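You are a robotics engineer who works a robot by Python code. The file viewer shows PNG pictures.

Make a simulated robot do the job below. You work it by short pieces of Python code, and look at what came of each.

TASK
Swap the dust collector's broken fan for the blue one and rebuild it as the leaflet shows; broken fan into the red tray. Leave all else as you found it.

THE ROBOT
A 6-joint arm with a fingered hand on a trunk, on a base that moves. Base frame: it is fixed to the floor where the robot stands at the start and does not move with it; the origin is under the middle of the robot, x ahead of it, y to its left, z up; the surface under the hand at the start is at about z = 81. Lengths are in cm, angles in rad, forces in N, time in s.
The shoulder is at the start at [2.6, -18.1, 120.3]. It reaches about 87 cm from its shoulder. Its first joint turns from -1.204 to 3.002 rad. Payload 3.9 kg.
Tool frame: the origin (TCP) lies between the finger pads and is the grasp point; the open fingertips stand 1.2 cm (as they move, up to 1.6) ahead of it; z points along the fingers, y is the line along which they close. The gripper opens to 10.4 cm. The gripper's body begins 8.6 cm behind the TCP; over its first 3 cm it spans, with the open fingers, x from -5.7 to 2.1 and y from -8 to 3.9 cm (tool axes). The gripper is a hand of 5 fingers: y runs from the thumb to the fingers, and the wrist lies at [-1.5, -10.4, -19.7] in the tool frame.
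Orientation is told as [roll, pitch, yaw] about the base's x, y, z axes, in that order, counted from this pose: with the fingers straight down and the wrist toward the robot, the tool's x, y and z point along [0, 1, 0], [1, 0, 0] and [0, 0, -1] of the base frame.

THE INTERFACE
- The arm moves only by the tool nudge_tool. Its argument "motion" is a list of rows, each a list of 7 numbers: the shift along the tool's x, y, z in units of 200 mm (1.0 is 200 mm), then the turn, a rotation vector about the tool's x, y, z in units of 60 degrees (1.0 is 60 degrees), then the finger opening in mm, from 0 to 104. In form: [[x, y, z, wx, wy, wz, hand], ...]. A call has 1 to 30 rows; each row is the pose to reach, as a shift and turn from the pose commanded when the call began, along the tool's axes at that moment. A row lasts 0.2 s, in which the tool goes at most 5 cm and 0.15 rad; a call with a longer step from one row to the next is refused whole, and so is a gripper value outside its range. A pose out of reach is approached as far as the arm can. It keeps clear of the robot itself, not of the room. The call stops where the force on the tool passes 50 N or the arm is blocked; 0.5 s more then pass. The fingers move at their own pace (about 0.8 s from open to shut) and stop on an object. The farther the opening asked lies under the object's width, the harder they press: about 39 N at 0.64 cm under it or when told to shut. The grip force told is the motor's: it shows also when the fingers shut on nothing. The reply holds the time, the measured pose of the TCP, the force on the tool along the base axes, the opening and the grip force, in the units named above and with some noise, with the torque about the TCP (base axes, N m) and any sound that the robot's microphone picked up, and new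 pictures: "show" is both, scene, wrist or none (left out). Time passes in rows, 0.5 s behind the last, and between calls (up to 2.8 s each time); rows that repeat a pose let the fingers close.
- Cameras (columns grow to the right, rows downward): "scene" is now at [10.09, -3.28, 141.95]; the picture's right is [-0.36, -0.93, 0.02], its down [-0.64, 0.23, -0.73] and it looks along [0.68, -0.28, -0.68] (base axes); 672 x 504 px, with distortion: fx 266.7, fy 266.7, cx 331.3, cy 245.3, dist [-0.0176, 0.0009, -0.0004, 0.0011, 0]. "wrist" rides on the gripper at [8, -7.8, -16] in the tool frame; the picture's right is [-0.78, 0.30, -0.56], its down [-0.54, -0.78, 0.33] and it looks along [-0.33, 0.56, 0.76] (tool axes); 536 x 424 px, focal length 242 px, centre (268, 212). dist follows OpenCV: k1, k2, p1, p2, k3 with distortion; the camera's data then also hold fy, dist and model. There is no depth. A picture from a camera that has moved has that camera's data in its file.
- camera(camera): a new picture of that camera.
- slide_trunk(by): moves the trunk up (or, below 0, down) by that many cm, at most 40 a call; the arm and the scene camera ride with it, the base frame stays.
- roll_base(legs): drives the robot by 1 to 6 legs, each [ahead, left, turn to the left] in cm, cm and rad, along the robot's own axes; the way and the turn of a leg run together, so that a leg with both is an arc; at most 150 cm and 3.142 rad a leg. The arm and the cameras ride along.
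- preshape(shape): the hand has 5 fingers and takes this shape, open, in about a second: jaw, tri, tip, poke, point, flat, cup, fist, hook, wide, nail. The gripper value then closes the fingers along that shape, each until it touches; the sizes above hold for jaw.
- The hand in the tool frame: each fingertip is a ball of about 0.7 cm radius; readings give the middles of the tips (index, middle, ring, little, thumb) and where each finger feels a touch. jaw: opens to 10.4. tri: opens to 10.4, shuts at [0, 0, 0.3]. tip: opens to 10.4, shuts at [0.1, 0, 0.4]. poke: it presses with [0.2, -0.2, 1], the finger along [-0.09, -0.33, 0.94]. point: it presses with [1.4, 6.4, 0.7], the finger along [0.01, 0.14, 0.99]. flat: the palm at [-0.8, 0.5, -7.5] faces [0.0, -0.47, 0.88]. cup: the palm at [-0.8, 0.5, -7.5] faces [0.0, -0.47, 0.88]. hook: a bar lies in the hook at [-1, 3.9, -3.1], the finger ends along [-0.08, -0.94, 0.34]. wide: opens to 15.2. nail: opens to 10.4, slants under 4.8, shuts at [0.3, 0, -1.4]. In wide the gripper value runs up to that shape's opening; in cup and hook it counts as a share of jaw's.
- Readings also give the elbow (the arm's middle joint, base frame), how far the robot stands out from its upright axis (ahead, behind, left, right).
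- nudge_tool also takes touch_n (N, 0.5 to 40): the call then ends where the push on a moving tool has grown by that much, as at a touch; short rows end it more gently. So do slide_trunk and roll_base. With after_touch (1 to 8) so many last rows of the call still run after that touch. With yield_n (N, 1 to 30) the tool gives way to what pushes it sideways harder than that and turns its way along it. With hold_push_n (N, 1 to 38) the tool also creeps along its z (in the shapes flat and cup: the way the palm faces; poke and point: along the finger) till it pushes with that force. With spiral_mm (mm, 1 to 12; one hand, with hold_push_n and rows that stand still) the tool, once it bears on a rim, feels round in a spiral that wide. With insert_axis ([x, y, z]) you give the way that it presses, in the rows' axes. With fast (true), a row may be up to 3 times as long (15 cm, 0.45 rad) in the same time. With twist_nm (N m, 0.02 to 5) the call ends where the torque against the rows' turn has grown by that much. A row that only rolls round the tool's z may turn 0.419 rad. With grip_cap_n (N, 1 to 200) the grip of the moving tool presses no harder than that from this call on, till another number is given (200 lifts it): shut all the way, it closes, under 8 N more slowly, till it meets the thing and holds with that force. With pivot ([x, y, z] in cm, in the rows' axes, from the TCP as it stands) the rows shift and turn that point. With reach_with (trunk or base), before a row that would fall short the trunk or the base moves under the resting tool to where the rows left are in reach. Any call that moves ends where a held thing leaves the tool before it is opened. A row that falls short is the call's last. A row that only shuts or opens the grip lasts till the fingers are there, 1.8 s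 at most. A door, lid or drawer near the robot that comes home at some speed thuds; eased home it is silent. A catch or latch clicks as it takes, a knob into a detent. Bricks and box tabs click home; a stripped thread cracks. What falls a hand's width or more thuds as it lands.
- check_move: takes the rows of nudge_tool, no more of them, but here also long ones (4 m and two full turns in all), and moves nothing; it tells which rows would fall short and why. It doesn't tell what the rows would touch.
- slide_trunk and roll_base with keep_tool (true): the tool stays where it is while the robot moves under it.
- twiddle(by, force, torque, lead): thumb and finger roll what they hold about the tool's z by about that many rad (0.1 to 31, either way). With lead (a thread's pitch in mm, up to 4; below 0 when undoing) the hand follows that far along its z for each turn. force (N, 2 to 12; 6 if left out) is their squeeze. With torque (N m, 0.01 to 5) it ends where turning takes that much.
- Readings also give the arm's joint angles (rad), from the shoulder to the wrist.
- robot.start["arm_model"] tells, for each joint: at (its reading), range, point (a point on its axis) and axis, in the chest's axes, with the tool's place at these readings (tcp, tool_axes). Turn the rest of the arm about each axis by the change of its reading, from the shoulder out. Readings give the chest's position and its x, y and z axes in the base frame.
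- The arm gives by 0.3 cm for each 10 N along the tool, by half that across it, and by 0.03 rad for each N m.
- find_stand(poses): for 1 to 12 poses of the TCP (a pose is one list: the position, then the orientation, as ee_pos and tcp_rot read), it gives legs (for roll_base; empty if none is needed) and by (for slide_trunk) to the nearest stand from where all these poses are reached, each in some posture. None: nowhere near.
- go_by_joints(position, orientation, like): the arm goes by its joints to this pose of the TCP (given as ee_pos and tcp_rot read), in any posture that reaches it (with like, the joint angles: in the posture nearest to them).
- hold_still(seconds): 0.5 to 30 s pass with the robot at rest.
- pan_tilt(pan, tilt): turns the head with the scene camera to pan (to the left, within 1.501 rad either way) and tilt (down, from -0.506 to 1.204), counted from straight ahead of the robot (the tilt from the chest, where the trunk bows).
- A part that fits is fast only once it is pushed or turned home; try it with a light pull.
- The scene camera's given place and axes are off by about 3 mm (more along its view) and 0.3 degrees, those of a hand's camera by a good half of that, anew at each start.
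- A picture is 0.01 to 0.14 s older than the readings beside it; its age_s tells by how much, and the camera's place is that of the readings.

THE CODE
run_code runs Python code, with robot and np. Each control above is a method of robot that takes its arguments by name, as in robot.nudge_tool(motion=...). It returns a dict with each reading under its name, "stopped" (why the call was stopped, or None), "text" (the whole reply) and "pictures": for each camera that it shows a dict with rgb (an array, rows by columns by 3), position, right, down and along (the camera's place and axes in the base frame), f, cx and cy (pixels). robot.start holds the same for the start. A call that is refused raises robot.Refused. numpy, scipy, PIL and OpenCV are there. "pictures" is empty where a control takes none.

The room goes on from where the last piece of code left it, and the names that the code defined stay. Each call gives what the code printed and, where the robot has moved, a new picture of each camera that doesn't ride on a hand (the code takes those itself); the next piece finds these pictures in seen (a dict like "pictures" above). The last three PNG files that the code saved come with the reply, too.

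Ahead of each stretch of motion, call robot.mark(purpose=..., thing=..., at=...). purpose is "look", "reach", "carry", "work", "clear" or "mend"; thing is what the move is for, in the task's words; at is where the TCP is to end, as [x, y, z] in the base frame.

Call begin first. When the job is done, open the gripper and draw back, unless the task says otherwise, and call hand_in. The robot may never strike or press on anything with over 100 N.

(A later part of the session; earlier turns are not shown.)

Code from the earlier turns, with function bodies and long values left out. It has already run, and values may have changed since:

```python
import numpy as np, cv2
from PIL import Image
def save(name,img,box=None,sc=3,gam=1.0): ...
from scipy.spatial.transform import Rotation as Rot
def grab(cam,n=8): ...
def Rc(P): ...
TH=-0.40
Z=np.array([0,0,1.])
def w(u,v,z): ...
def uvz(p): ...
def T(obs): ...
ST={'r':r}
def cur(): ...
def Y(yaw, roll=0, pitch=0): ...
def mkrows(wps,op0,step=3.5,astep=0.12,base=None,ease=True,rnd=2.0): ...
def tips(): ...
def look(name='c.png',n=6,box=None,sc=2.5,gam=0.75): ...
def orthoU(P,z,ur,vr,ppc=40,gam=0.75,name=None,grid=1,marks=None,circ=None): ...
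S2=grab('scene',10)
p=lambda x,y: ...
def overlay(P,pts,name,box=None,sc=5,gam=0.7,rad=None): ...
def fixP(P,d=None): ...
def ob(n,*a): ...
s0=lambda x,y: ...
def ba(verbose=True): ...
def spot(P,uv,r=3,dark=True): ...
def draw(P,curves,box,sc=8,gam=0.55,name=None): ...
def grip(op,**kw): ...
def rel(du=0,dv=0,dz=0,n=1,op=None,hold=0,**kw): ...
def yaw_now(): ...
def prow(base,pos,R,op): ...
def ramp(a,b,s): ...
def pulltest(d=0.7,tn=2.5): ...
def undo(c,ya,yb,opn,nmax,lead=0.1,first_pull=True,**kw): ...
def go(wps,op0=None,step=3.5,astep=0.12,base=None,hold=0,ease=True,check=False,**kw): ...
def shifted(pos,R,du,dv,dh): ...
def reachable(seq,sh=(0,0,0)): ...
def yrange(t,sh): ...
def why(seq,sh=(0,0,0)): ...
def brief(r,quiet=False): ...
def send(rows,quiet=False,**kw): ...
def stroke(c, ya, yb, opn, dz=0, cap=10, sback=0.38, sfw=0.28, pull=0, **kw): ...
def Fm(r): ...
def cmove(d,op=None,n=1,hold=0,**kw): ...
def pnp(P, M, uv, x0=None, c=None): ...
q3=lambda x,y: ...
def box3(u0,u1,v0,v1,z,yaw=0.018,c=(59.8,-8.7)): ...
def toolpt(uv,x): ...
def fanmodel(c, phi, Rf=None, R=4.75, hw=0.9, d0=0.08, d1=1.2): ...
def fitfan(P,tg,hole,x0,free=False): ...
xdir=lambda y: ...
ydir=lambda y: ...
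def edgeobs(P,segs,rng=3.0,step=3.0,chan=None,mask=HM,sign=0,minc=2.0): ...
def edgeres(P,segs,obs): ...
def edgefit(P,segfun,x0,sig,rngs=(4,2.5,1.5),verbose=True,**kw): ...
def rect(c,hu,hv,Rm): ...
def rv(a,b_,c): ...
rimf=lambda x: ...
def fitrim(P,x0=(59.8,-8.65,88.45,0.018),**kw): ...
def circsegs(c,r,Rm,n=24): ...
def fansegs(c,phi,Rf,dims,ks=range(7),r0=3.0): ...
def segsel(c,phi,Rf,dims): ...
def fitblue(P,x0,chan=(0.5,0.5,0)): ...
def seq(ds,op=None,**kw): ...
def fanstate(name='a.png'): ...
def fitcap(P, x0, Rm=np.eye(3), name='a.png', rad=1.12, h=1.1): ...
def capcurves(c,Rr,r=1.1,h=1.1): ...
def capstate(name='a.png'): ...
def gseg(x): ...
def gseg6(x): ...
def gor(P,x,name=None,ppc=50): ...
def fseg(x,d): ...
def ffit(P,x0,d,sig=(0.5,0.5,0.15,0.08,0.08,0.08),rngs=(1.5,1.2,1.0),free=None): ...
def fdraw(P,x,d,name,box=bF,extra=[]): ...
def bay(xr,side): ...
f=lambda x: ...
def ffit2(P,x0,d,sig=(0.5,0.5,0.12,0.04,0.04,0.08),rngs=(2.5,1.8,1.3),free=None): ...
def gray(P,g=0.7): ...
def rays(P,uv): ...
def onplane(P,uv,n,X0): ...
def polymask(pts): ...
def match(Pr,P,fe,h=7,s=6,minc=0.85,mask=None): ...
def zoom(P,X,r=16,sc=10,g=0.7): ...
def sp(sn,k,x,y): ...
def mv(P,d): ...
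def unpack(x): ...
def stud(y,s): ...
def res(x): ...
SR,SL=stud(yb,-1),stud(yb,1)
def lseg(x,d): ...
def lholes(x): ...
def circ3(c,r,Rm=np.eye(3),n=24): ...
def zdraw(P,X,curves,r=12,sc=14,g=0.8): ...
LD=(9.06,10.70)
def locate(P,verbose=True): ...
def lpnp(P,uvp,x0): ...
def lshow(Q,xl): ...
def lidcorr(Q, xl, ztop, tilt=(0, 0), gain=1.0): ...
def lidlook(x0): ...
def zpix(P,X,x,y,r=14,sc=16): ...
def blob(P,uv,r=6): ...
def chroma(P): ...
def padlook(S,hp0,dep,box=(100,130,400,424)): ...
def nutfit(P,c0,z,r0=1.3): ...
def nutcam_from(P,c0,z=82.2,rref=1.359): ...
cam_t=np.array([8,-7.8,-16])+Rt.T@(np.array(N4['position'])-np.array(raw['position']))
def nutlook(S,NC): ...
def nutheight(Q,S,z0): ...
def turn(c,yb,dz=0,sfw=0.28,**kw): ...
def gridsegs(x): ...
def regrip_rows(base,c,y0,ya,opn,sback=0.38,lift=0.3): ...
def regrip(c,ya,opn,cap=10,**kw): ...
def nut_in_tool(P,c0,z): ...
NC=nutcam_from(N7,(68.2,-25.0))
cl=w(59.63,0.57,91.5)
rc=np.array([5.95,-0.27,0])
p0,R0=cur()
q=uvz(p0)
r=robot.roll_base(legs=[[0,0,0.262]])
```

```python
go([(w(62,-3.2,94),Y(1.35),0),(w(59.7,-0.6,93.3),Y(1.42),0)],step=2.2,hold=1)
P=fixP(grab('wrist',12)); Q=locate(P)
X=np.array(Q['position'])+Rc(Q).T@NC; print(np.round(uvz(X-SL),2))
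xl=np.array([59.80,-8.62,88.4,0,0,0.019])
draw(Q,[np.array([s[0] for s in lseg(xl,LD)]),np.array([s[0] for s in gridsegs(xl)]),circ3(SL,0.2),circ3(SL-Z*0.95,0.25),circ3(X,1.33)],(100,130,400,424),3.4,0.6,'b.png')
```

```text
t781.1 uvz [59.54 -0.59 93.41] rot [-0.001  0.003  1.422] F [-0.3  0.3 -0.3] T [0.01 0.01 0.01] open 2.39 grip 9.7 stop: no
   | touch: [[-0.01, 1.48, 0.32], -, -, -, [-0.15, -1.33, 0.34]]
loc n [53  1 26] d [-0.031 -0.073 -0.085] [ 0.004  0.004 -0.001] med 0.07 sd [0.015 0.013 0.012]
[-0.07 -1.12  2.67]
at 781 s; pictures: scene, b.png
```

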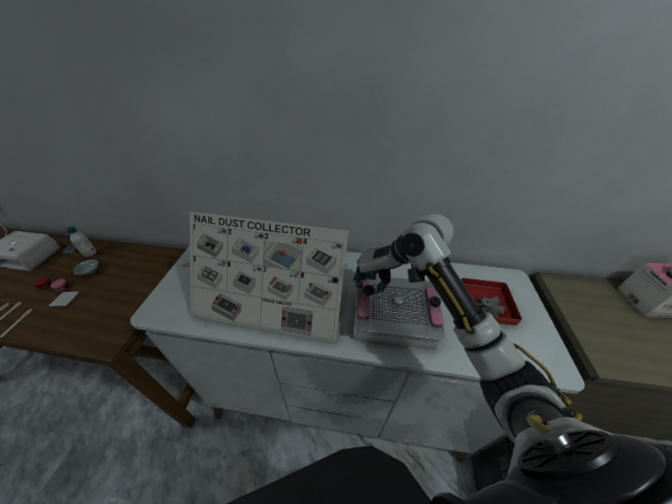

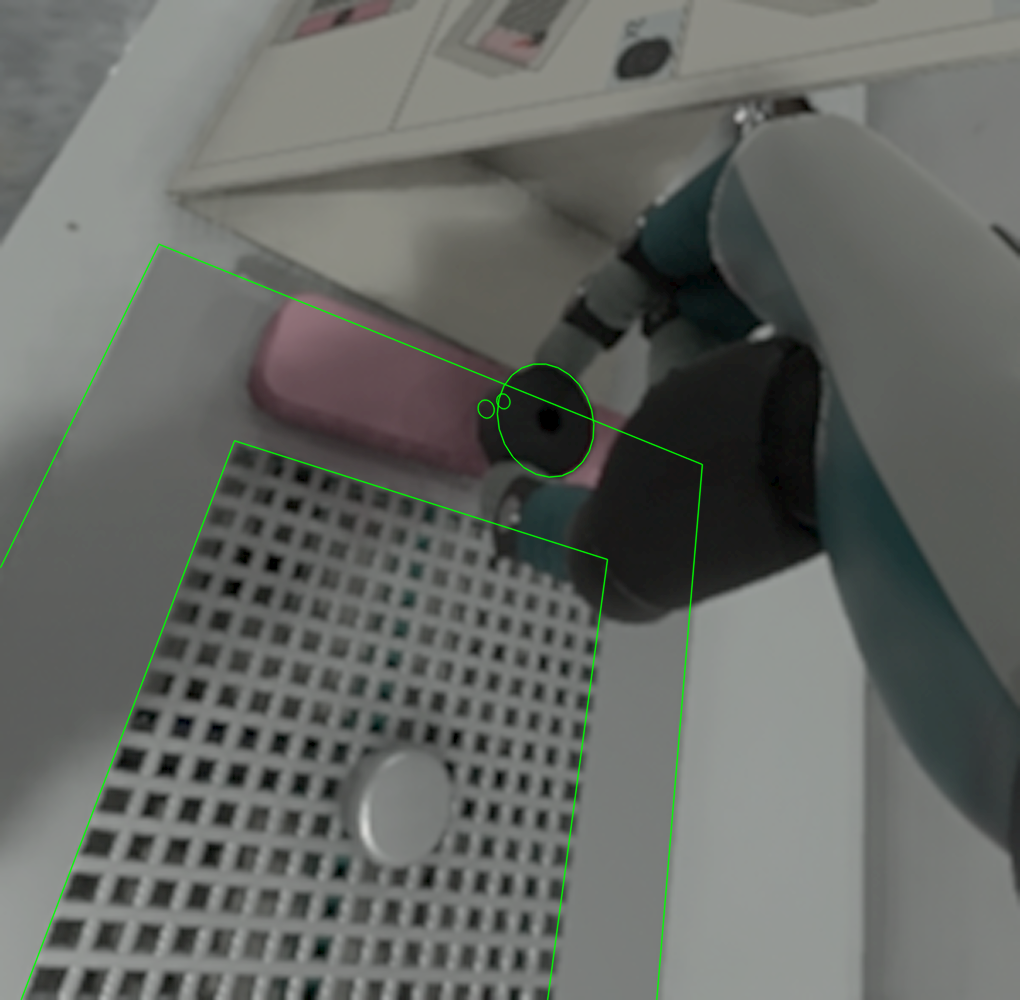

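```python
p0,R0=cur(); b=(p0,R0); d=w(0.07,1.12,-1.17); y0=yaw_now()
send([prow(b,p0+d*t_,Y(y0+(1.55-y0)*t_),0) for t_ in (0.25,0.6,0.88,1,1)],touch_n=2.5); ST['c8']=(p0+d,Y(1.55))
Q,X,y=nutlook(SL,NC)
```

```text
t782.4 uvz [59.98  0.5  92.17] rot [ 0.004 -0.005  1.546] F [ 0.6  0.2 -1.1] T [-0.04 -0.04 -0.01] open 2.39 grip 9.5 stop: no
   | touch: [[0.02, 1.53, 0.38], -, -, -, [-0.05, -1.29, 0.27]]
loc n [53  0 30] d [-0.137  0.033 -0.012] [0.004 0.003 0.001] med 0.06 sd [0.014 0.012 0.011]
n 26 med 0.1 r 1.369 pred-S [0.14 0.02 1.53] fit-S [ 0.15 -0.01]
at 782 s; pictures: scene, a.png, b.png
```

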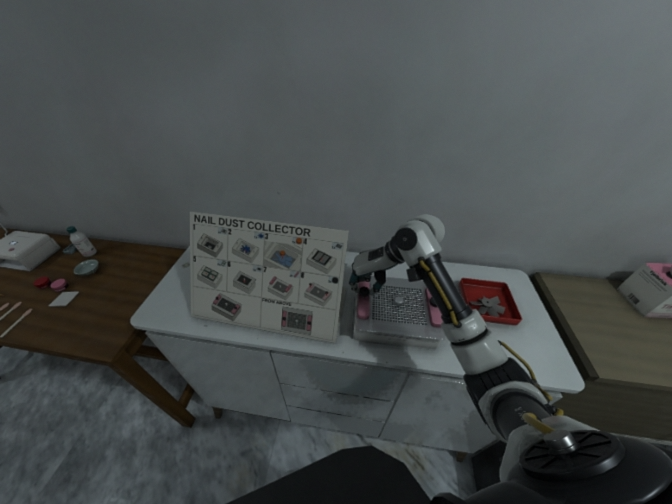

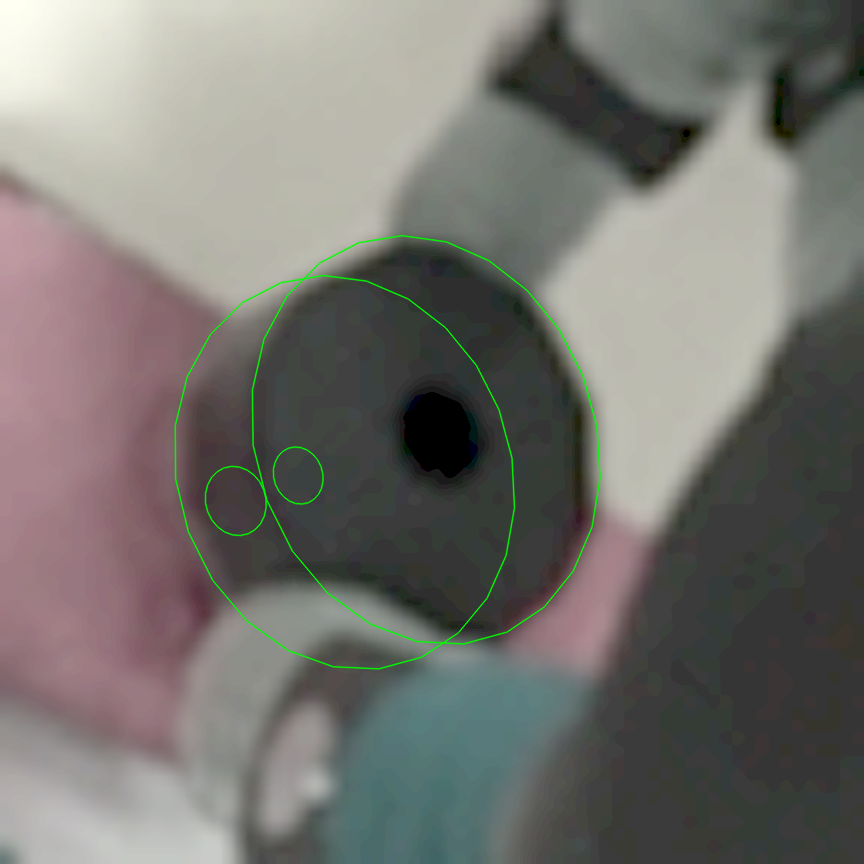

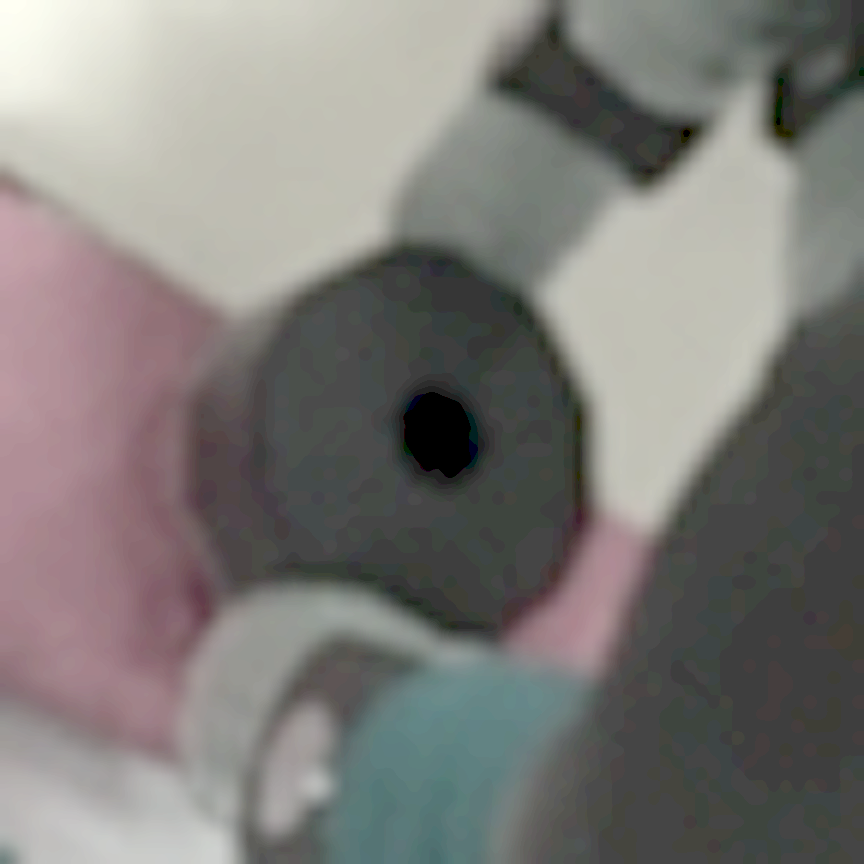

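```python
b=ST['c8']; p0,R0=b; d=w(-0.16,-0.04,0)
rows=[prow(b,p0+d-Z*dz,R0,0) for dz in (0.05,0.15,0.25,0.33,0.41,0.49,0.57,0.65,0.73,0.8)]
send(rows,touch_n=2.0)
Q,X,y=nutlook(SL,NC); nutheight(Q,SL,91.7)
```

```text
t784.5 uvz [59.53  0.53 91.73] rot [ 0.004 -0.005  1.544] F [ 1.6  0.1 -1.1] T [ 0.03 -0.04  0.01] open 2.51 grip 9.2 stop: stopped in row 8: the force on the tool changed by as much a
   | touch: [[-0.07, 1.45, 0.24], -, -, -, [-0.18, -1.25, 0.19]]
loc n [53  0 30] d [-0.114 -0.084  0.026] [ 0.003  0.002 -0.   ] med 0.06 sd [0.013 0.011 0.01 ]
n 25 med 0.1 r 1.355 pred-S [-0.11  0.04  1.04] fit-S [0.01 0.03]
n 24 med 0.08 n 25 med 0.1 n 25 med 0.1 nut top over stud top 1.083 side [-0.01  0.01] r 1.351
at 785 s; pictures: scene, a.png, b.png
```

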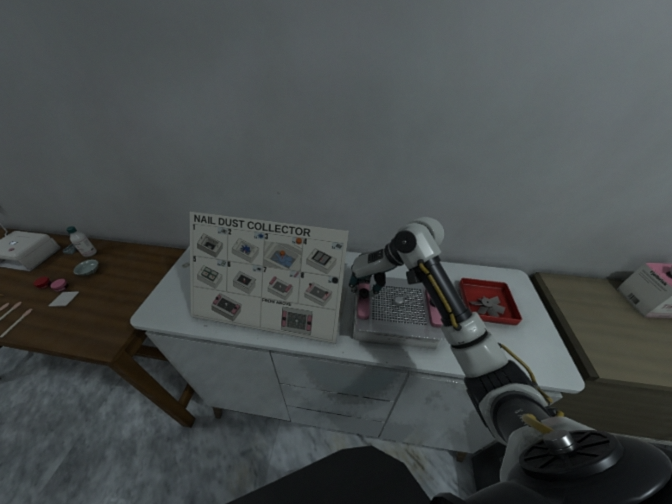

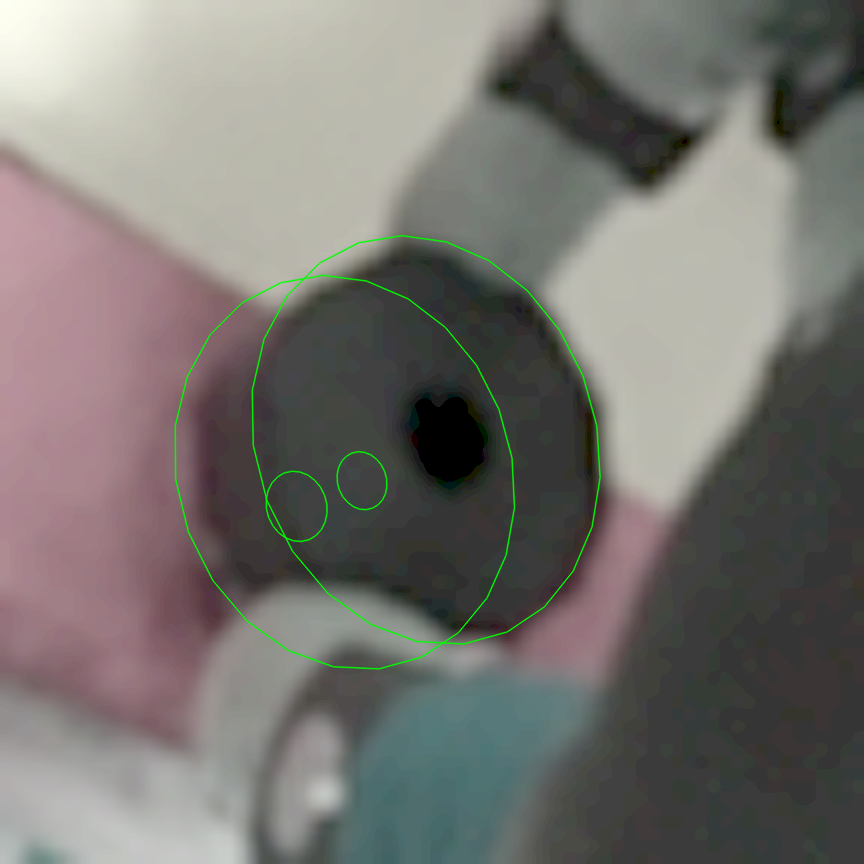

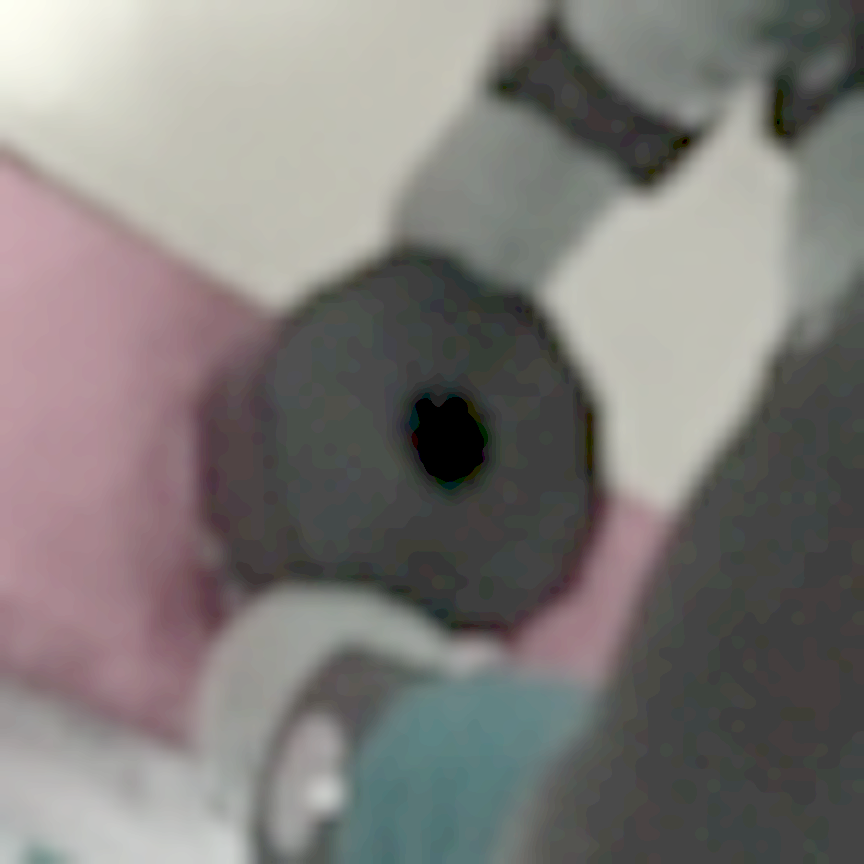

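```python
robot.mark(purpose='work',thing='second thumb nut',at=list(w(59.63,0.57,91.4)))
p0,R0=cur(); b=(p0,R0); y0=yaw_now(); c=p0+w(0.1,0,0)
rows=[prow(b,c,R0,0)]*4+[prow(b,c,Y(y),0) for y in ramp(y0,-0.35,0.16)]; rows+=[rows[-1]]*2
r=send(rows,hold_push_n=2,twist_nm=0.12); tips()
P=fixP(look('c.png',sc=2,gam=0.6)); orthoU(P,89.95,(52,67),(-5,6),50,0.6,'o.png')
```

```text
t788.5 uvz [59.76  0.62 91.53] rot [ 0.003 -0.007 -0.35 ] Fm [0.4 2.5 2.4] T [ 0.02 -0.02  0.  ] open 2.57 grip 9.9 stop: no
   | touch: [[-0.01, 1.39, 0.25], -, -, -, [-0.08, -1.27, 0.2]]
tips [[0.01, 1.77, 0.33], [-0.89, -0.27, -5.92], [-2.48, -0.36, -6.57], [-3.69, -0.45, -7.0], [-0.08, -1.81, 0.17]] q [0.298, -0.098, 0.0, 1.895, -0.574, -1.672, 0.658] trunk [-35.9, 9.8]
at 789 s; pictures: scene, c.png, o.png
```

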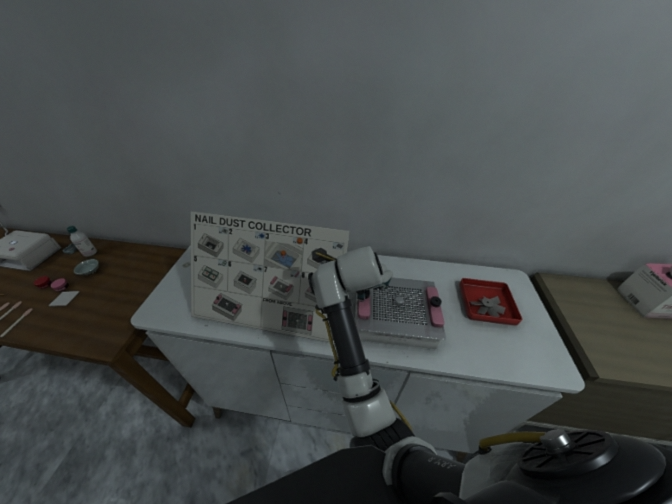

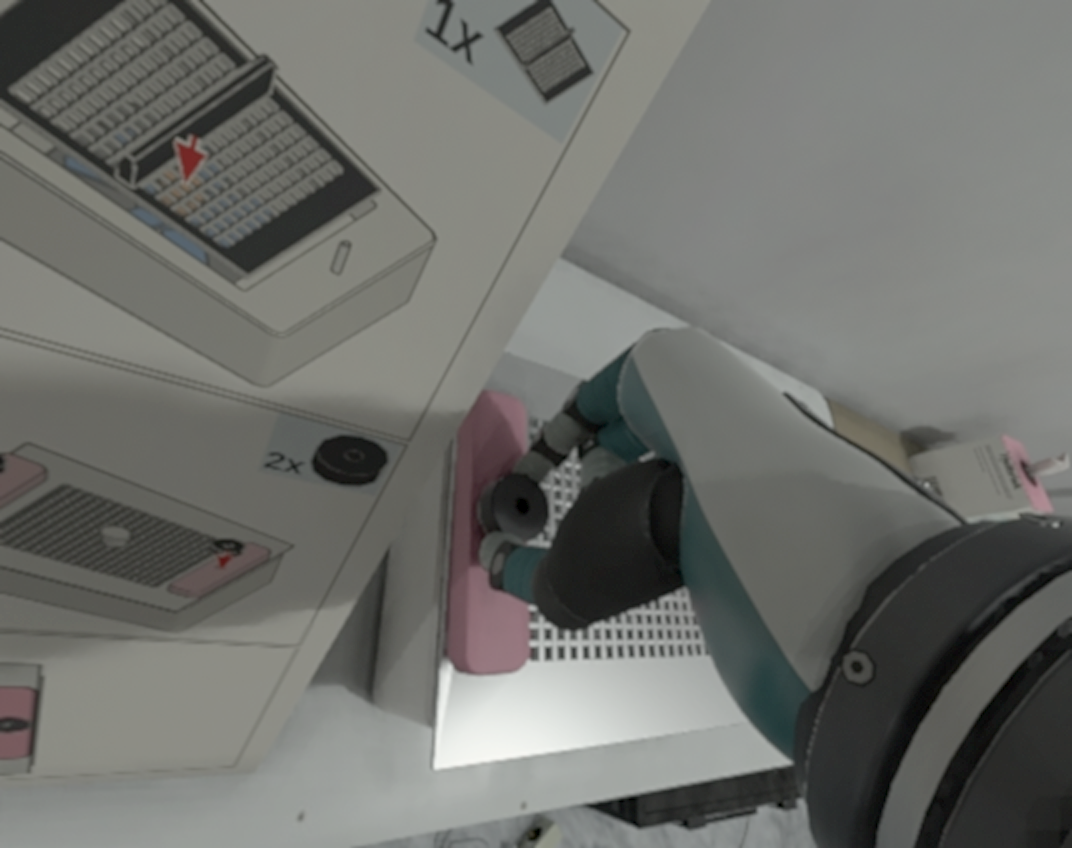

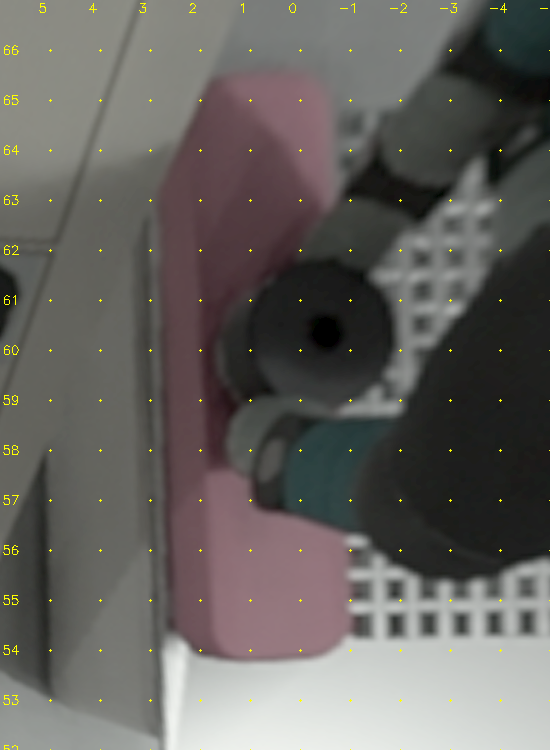

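```python
p0,R0=cur(); ST['cmd']=(p0,yaw_now()); c=p0+w(0,0.04,0.05); turned=1.9
regrip(c,1.55,34)
P=fixP(grab('wrist',12)); Q=locate(P); zt=nutheight(Q,SL,91.7)
tcp=np.array(Q['position'])-cur()[1]@cam_t; print('true TCP - stud',np.round(uvz(tcp-SL),2),'z',round(tcp[2],2)); tips()
Image.fromarray(zoom(Q,SL+Z*0.8,36,12,0.45)[0]).save('b.png')
```

```text
t792.9 uvz [59.82  0.61 91.53] rot [-0.005  0.001  1.554] F [ 0.  -0.3  0.4] T [0.03 0.07 0.02] open 2.51 grip 9.9 stop: no
loc n [53  0 30] d [-0.074  0.045  0.025] [ 0.003  0.001 -0.001] med 0.07 sd [0.014 0.011 0.01 ]
n 27 med 0.14 n 27 med 0.11 n 27 med 0.14 nut top over stud top 0.914 side [ 0. -0.] r 1.403
true TCP - stud [-0.03  0.03  0.6 ] z 91.38
tips [[-0.03, 1.75, 0.42], [-0.84, -0.36, -5.14], [-2.45, -0.69, -6.09], [-3.59, -0.64, -6.57], [-0.05, -1.84, 0.24]] q [0.34, 0.553, 0.0, 1.873, 1.101, -1.663, -0.703] trunk [-35.9, 9.8]
at 793 s; pictures: scene, b.png
```

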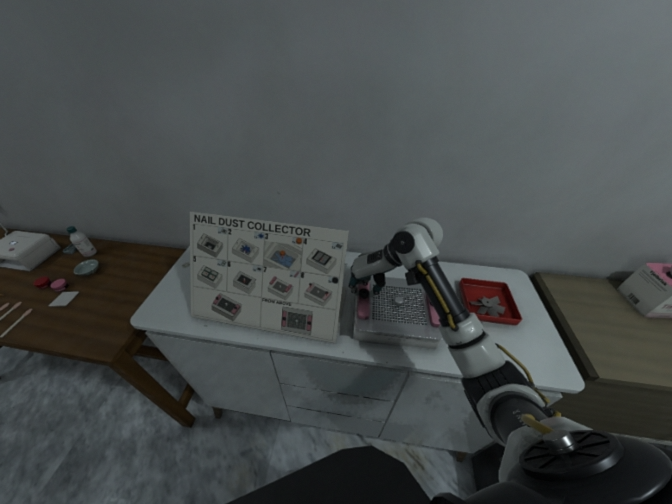

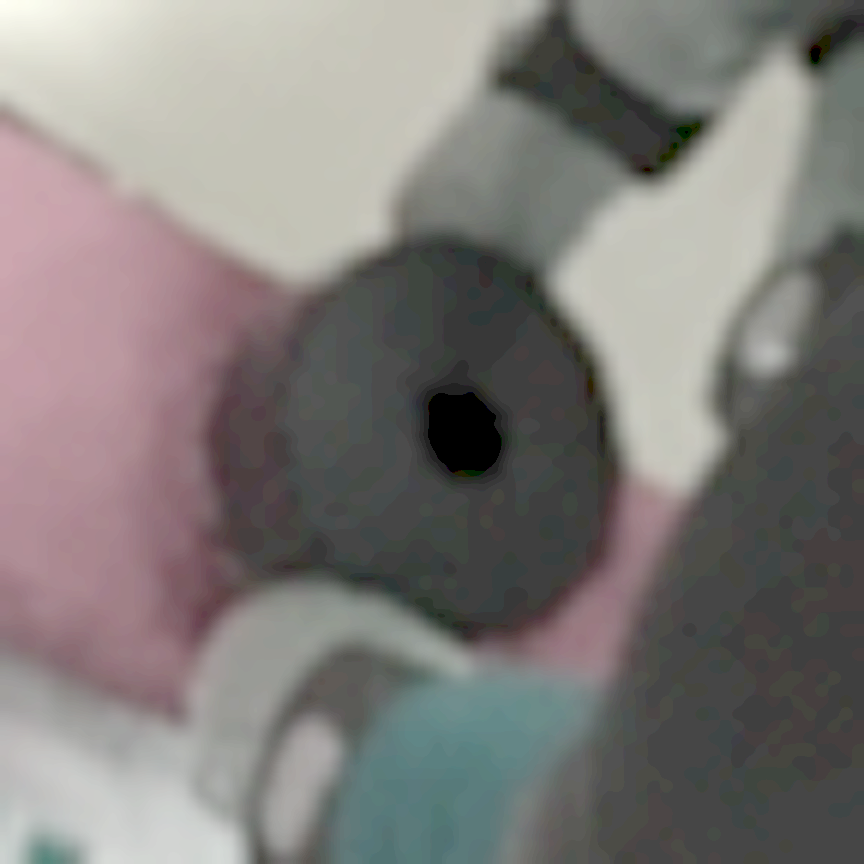

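```python
def stroke2(c,ya,yb,opn=34,dz=-0.03,cap=10,sfw=0.28,**kw):
    pc,y0=ST['cmd']; base=(pc,Y(y0))
    rows=regrip_rows(base,c,y0,ya,opn)+[prow(base,c+Z*dz*(y-ya)/(yb-ya),Y(y),0) for y in ramp(ya,yb,sfw)]
    r=send(rows,quiet=True,grip_cap_n=cap,**kw); ST['cmd']=(c+Z*dz,yb); return r
def padang(P,S):
    im=orthoU(P,89.95,(53,67),(uvz(S)[1]-4,uvz(S)[1]+4),20,1.0,grid=0).astype(float); m=(im[...,0]-im[...,1])/(im[...,0]+im[...,1]+1)>0.09
    rows_=[int((67-u_)*20) for u_ in (54.8,55.3,64.3,64.8)]; e=[np.nonzero(m[r_])[0].max() if m[r_].any() else np.nan for r_ in rows_]
    return round(((e[0]+e[1])-(e[2]+e[3]))/2/20/9.5,3)
r=turn(c,-0.45,dz=-0.03,twist_nm=0.11); turned+=2.0
for i in range(5):
    if r['stopped']: break
    r=stroke2(c,1.55,-0.45,twist_nm=0.11); turned+=1.55-yaw_now()
    P=fixP(grab('wrist',2)); pa=padang(P,SL); print('pad',pa,'turned',round(turned,1))
    if not abs(pa-0.02)<0.1: break
P=fixP(look('c.png',sc=2,gam=0.6)); orthoU(P,89.95,(52,67),(-5,6),50,0.6,'o.png')
```

```text
t795.1 uvz [59.82  0.6  91.52] rot [ 0.003 -0.005 -0.444] F [1.4 1.6 0. ] T [ 0.01 -0.04  0.05] open 2.44 grip 9.9 stop: no
t800.7 uvz [59.75  0.88 91.55] rot [ 0.006 -0.006 -0.449] F [4.  1.8 0.3] T [ 0.01 -0.03  0.03] open 2.18 grip 9.7 stop: no
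pad 0.037 turned 5.9
t807.0 uvz [59.67  0.74 91.48] rot [ 0.004 -0.003 -0.449] F [5.  1.6 0.3] T [-0.01 -0.    0.05] open 2.17 grip 10.1 stop: no
pad 0.045 turned 7.9
t813.0 uvz [59.74  0.7  91.55] rot [ 0.006 -0.007 -0.443] F [4.7 0.6 1.1] T [ 0.   -0.06  0.06] open 2.01 grip 10.2 stop: no
pad 0.032 turned 9.9
t819.4 uvz [59.88  0.66 91.62] rot [ 0.003 -0.008 -0.447] F [ 0.5  1.8 -0.4] T [0.   0.   0.05] open 2.37 grip 10.1 stop: no
pad 0.042 turned 11.9
t824.8 uvz [59.9   0.67 91.58] rot [ 0.002 -0.005 -0.44 ] F [2.  0.2 0.3] T [ 0.03 -0.02  0.03] open 2.37 grip 4.7 stop: no
pad 0.045 turned 13.9
at 825 s; pictures: scene, c.png, o.png
```

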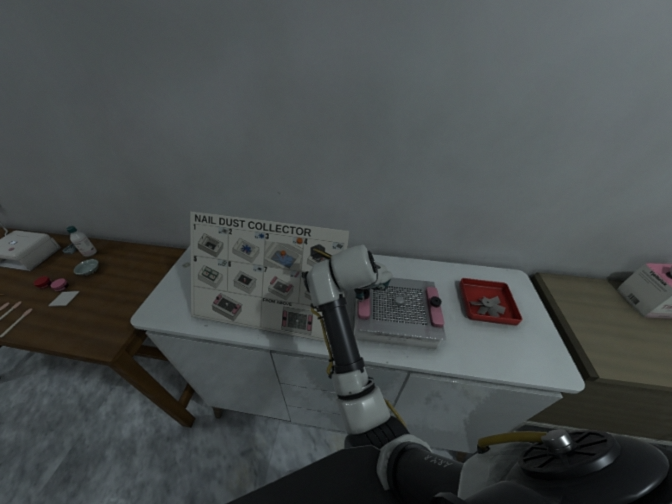

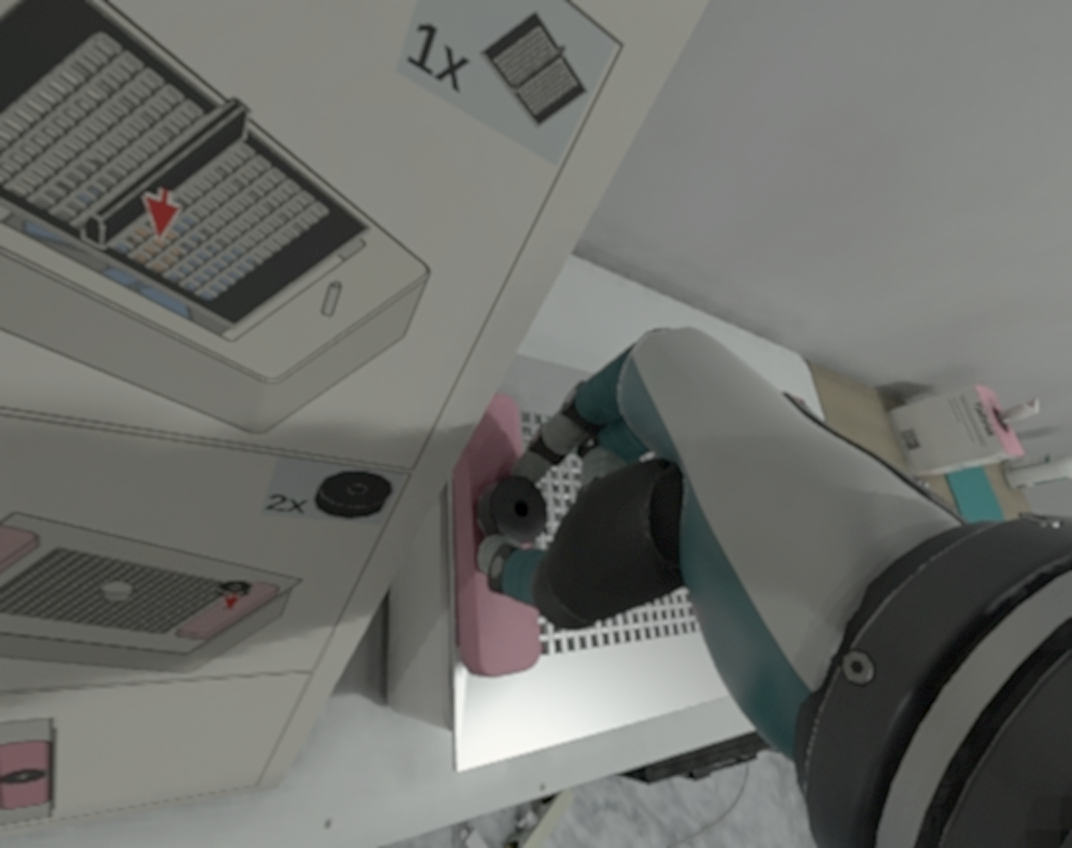

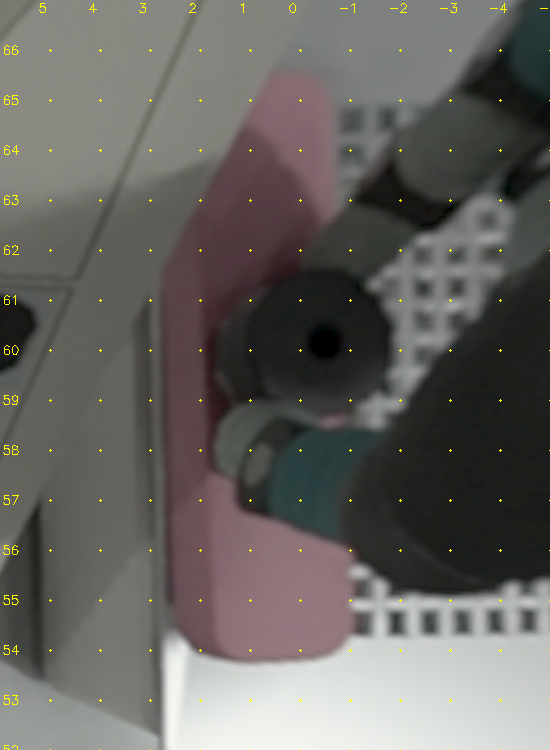

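```python
c=c+w(0.05,0.02,0)
regrip(c,1.55,34)
P=fixP(grab('wrist',12)); Q=locate(P); zt=nutheight(Q,SL,91.5)
tcp=np.array(Q['position'])-cur()[1]@cam_t; print('true TCP - stud',np.round(uvz(tcp-SL),2),'z',round(tcp[2],2))
if zt<91.6:
    if tcp[2]>91.45: c=c-Z*min(0.15,tcp[2]-91.4)
    r=turn(c,-0.45,dz=-0.03,twist_nm=0.11); turned+=2.0
    for i in range(8):
        if r['stopped'] or r['wrist_torque'][2]>0.095: break
        r=stroke2(c,1.55,-0.45,sfw=0.28 if turned<23 else 0.18,twist_nm=0.11); turned+=1.55-yaw_now()
        P=fixP(grab('wrist',2)); pa=padang(P,SL); print('pad',pa,'turned',round(turned,1))
        if not r['stopped'] and not abs(pa-0.03)<0.08: break
P=fixP(look('c.png',sc=2,gam=0.6)); orthoU(P,89.95,(52,67),(-5,6),50,0.6,'o.png')
```

```text
t828.7 uvz [59.74  0.66 91.59] rot [-0.006  0.     1.551] F [-0.3  1.5  0.7] T [ 0.03 -0.04 -0.02] open 2.28 grip 9.7 stop: no
loc n [53  0 30] d [-0.17   0.001 -0.072] [ 0.002  0.001 -0.001] med 0.06 sd [0.014 0.011 0.01 ]
n 26 med 0.1 n 26 med 0.1 n 26 med 0.1 nut top over stud top 0.761 side [ 0.01 -0.01] r 1.37
true TCP - stud [0.01 0.01 0.63] z 91.41
t831.0 uvz [59.89  0.6  91.42] rot [ 0.006 -0.004 -0.446] F [0.6 0.7 2.2] T [-0.02 -0.01  0.04] open 2.3 grip 9.7 stop: no
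t836.6 uvz [59.86  0.65 91.51] rot [ 0.001 -0.008 -0.446] F [0.7 2.  1.1] T [0.01 0.01 0.02] open 2.14 grip 10.2 stop: no
pad 0.029 turned 17.9
t842.4 uvz [59.85  0.62 91.53] rot [ 0.005 -0.005 -0.447] F [0.9 2.5 0.1] T [0.03 0.01 0.04] open 2.29 grip 10.0 stop: no
pad 0.045 turned 19.9
t848.1 uvz [59.7   0.53 91.57] rot [-0.001 -0.004 -0.449] F [0.3 0.5 0.5] T [0.01 0.05 0.  ] open 2.49 grip 10.2 stop: no
pad 0.045 turned 21.9
t853.9 uvz [59.69  0.55 91.59] rot [ 0.002 -0.004 -0.445] F [0.2 0.5 1.8] T [0.03 0.06 0.02] open 2.26 grip 10.0 stop: no
pad 0.039 turned 23.9
t860.0 uvz [59.71  0.57 91.57] rot [ 0.001 -0.005 -0.443] F [-1.3  2.5  0.1] T [0.02 0.03 0.04] open 2.38 grip 9.8 stop: no
pad 0.047 turned 25.9
t866.6 uvz [59.7   0.51 91.59] rot [ 0.001 -0.004 -0.143] F [ 0.6 -0.4 -0.3] T [ 0.03 -0.01  0.12] open 2.3 grip 9.2 stop: stopped in row 21: the torque grew by the amount asked; the 
pad 0.061 turned 27.6
at 867 s; pictures: scene, c.png, o.png
```

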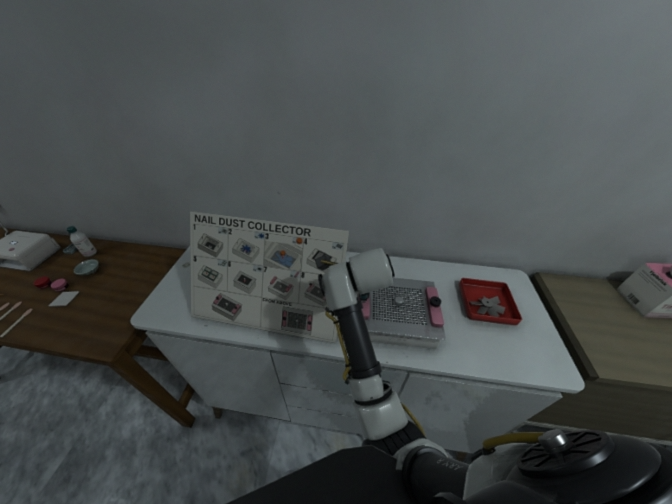

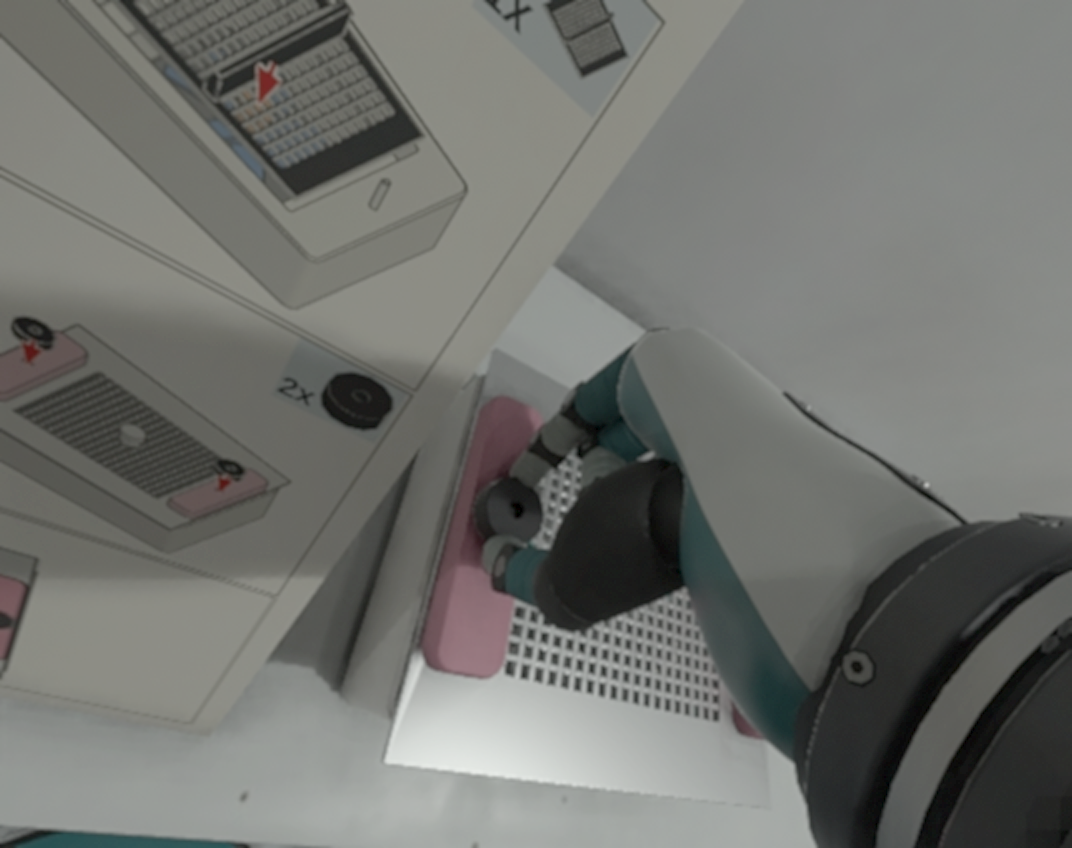

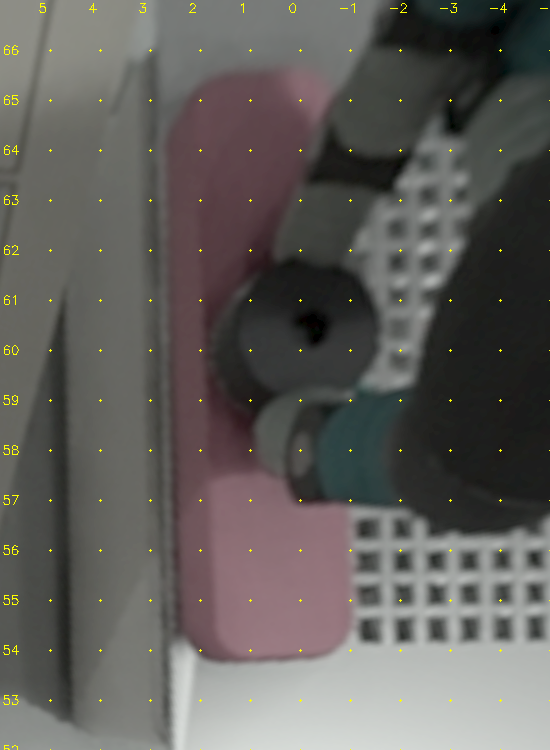

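```python
p0,R0=cur(); ST['cmd']=(p0,yaw_now())
r=turn(p0-Z*0.03,-0.42,sfw=0.09,twist_nm=0.05)
```

```text
t868.2 uvz [59.72  0.55 91.58] rot [ 0.004  0.001 -0.384] F [ 0.9 -1.4  0.3] T [ 0.02 -0.01  0.23] open 2.33 grip 10.3 stop: stopped in row 5: the torque grew by the amount asked; the c
at 868 s; pictures: scene
```

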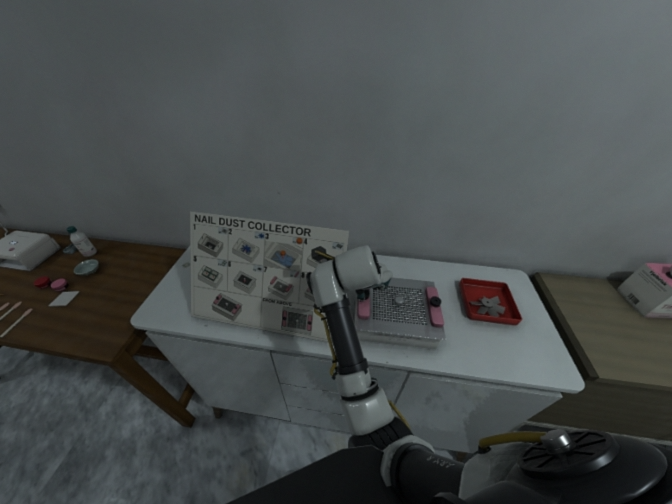

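```python
robot.mark(purpose='clear',thing='second thumb nut',at=list(w(55,-17,104)))
p0,R0=cur(); q=uvz(p0)
go([(p0+Z*0.05,R0,38)],hold=1)
go([(w(q[0],q[1],94),Y(-0.35),40),(w(58,-5,99),Y(0.0),70),(w(55,-17,104),Y(0.45),100)],step=2.8,astep=0.13,hold=1)
P=fixP(look('c.png',n=10,sc=2,gam=0.7)); orthoU(P,89.9,(46,74),(-26,8),30,0.7,'o.png',grid=2)
S2=fixP(grab('scene',8)); save('s.png',S2['rgb'],(170,190,600,400),2.8,0.8)
```

```text
t869.7 uvz [59.74  0.49 91.62] rot [ 0.005 -0.001 -0.39 ] F [-1.3 -0.  -0.1] T [ 0.04 -0.02  0.02] open 3.91 grip 0.1 stop: no
Traceback (most recent call last):
  File "code200", line 4, in <module>
    go([(w(q[0],q[1],94),Y(-0.35),40),(w(58,-5,99),Y(0.0),70),(w(55,-17,104),Y(0.45),100)],step=2.8,astep=0.13,hold=1)
    ~~^^^^^^^^^^^^^^^^^^^^^^^^^^^^^^^^^^^^^^^^^^^^^^^^^^^^^^^^^^^^^^^^^^^^^^^^^^^^^^^^^^^^^^^^^^^^^^^^^^^^^^^^^^^^^^^^
  File "code21", line 9, in go
    if 'fall short' in c.split('\n')[0]: raise RuntimeError(c)
                                         ^^^^^^^^^^^^^^^^^^^^^
RuntimeError: would fall short: row 7, 8, 9, 10, 11, 12 (row 7: the arm can't take that pose from this posture; short by 1.1 cm and 0.035 rad; the last pose is in reach with the trunk moved by -30.0 cm; with reach_with the robot looks for a place from which the rows are in reach)
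fingertips at the last pose, as now bent (base frame): [[46.8, -36.9, 103.5], [43.8, -37.9, 108.7], [43.6, -39.6, 109.5], [43.6, -40.7, 110.1], [41.5, -37.2, 103.6]]
at 870 s; pictures: scene
```

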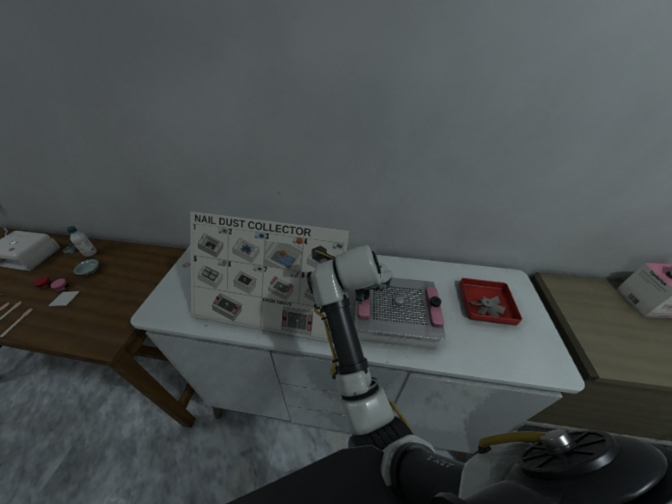

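```python
p0,R0=cur(); q=uvz(p0)
for wps in ([(w(q[0],q[1],94),Y(-0.35),40),(w(61,-4,98),Y(0.1),70),(w(62,-14,103),Y(0.7,0.25),100)],
            [(w(q[0],q[1],94),Y(-0.35),40),(w(61,-4,97.5),Y(0.1),70),(w(62,-16,101),Y(0.8),100)],
            [(w(q[0],q[1],94),Y(-0.35),40),(w(61,-4,97.5),Y(0.1),70),(w(60,-16,103),rv(0,-0.35,0)@Y(0.5),100)],
            [(w(q[0],q[1],94),Y(-0.35),40),(w(61,-4,97.5),rv(0,-0.1,0)@Y(0.1),70),(w(58,-20,105),rv(0,-0.5,0)@Y(0.6),100)]):
    go(wps,step=2.8,astep=0.13,hold=1,check=True)
```

```text
13 would fall short: row 9, 10, 11, 12, 13 (row 9: the arm can't take that pose from this posture; short by 2.0 cm and 0.122 rad; the last pose is in reach with the trunk moved by -30.0 cm; with reach_with the robot looks for a place from which the rows are in reach)
13 would fall short: row 9, 10, 11, 12, 13 (row 9: the arm can't take that pose from this posture; short by 2.2 cm and 0.122 rad; the last pose is in reach with the trunk moved by -30.0 cm; with reach_with the robot looks for a place from which the rows are in reach)
13 would fall short: row 9, 10, 11, 12, 13 (row 9: the arm can't take that pose from this posture; short by 2.2 cm and 0.087 rad; the last pose is in reach with the trunk moved by -35.0 cm; with reach_with the robot looks for a place from which the rows are in reach)
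14 would fall short: row 8, 9, 10, 11, 12, 13, 14 (row 8: the arm can't take that pose from this posture; short by 1.1 cm and 0.035 rad; the last pose is in reach with the trunk moved by -35.0 cm; with reach_with the robot looks for a place from which the rows are in reach)
at 870 s; pictures: scene
```

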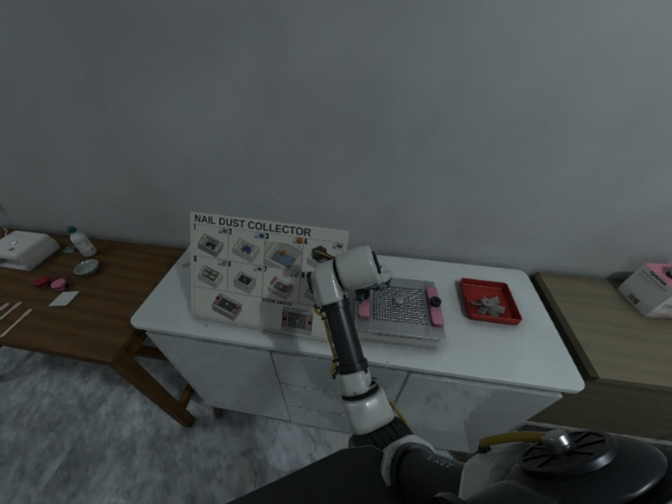

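```python
for end,yw in ((w(66,-12,103),0.5),(w(68,-14,104),0.5),(w(70,-16,104),0.6),(w(66,-22,102),1.2),(w(70,-22,104),1.0)):
    wps=[(w(q[0],q[1],94),Y(-0.35),40),(w(63,-3.5,98),Y(0.0),70),(end,Y(yw),100)]
    print(np.round(uvz(end)),end=' '); go(wps,step=2.8,astep=0.13,hold=1,check=True)
```

```text
[ 66. -12. 103.] 11 every row is in reach
[ 68. -14. 104.] 12 every row is in reach
[ 70. -16. 104.] 13 every row is in reach
[ 66. -22. 102.] 16 would fall short: row 9, 10, 11, 12, 13, 14, 15, 16 (row 9: the arm can't take that pose from this posture; short by 1.0 cm and 0.052 rad; another posture of the arm reaches the last pose; with reach_with the robot looks for a place from which the rows are in reach)
[ 70. -22. 104.] 15 would fall short: row 10, 11, 12, 13, 14, 15 (row 10: the arm can't take that pose from this posture; short by 1.9 cm and 0.087 rad; another posture of the arm reaches the last pose; with reach_with the robot looks for a place from which the rows are in reach)
at 870 s; pictures: scene
```

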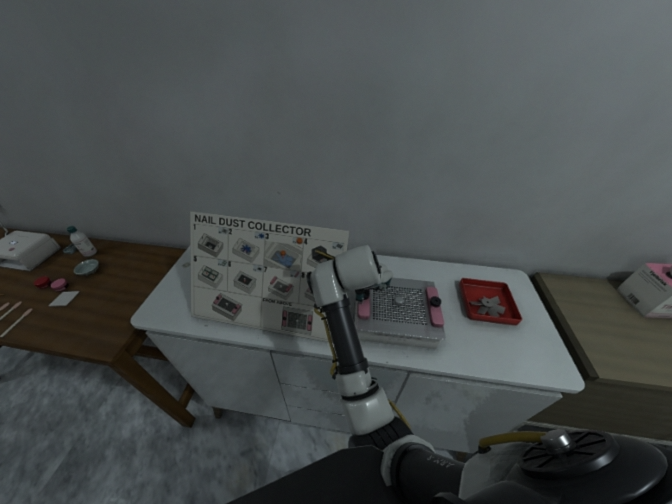

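```python
robot.mark(purpose='clear',thing='second thumb nut',at=list(w(68,-14,104)))
go([(w(q[0],q[1],94),Y(-0.35),40),(w(63,-3.5,98),Y(0.0),70),(w(68,-14,104),Y(0.5),100)],step=2.8,astep=0.13,hold=1)
P=fixP(look('c.png',n=10,sc=2,gam=0.7)); orthoU(P,89.9,(46,74),(-26,8),30,0.7,'o.png',grid=2)
S2=fixP(grab('scene',8)); save('s.png',S2['rgb'],(170,170,600,400),2.8,0.8)
```

```text
t872.7 uvz [ 68.09 -13.97 104.02] rot [0.    0.002 0.504] F [1.1 0.5 0.2] T [0.02 0.03 0.02] open 9.61 grip 0.0 stop: no
at 873 s; pictures: scene, c.png, o.png, s.png
```

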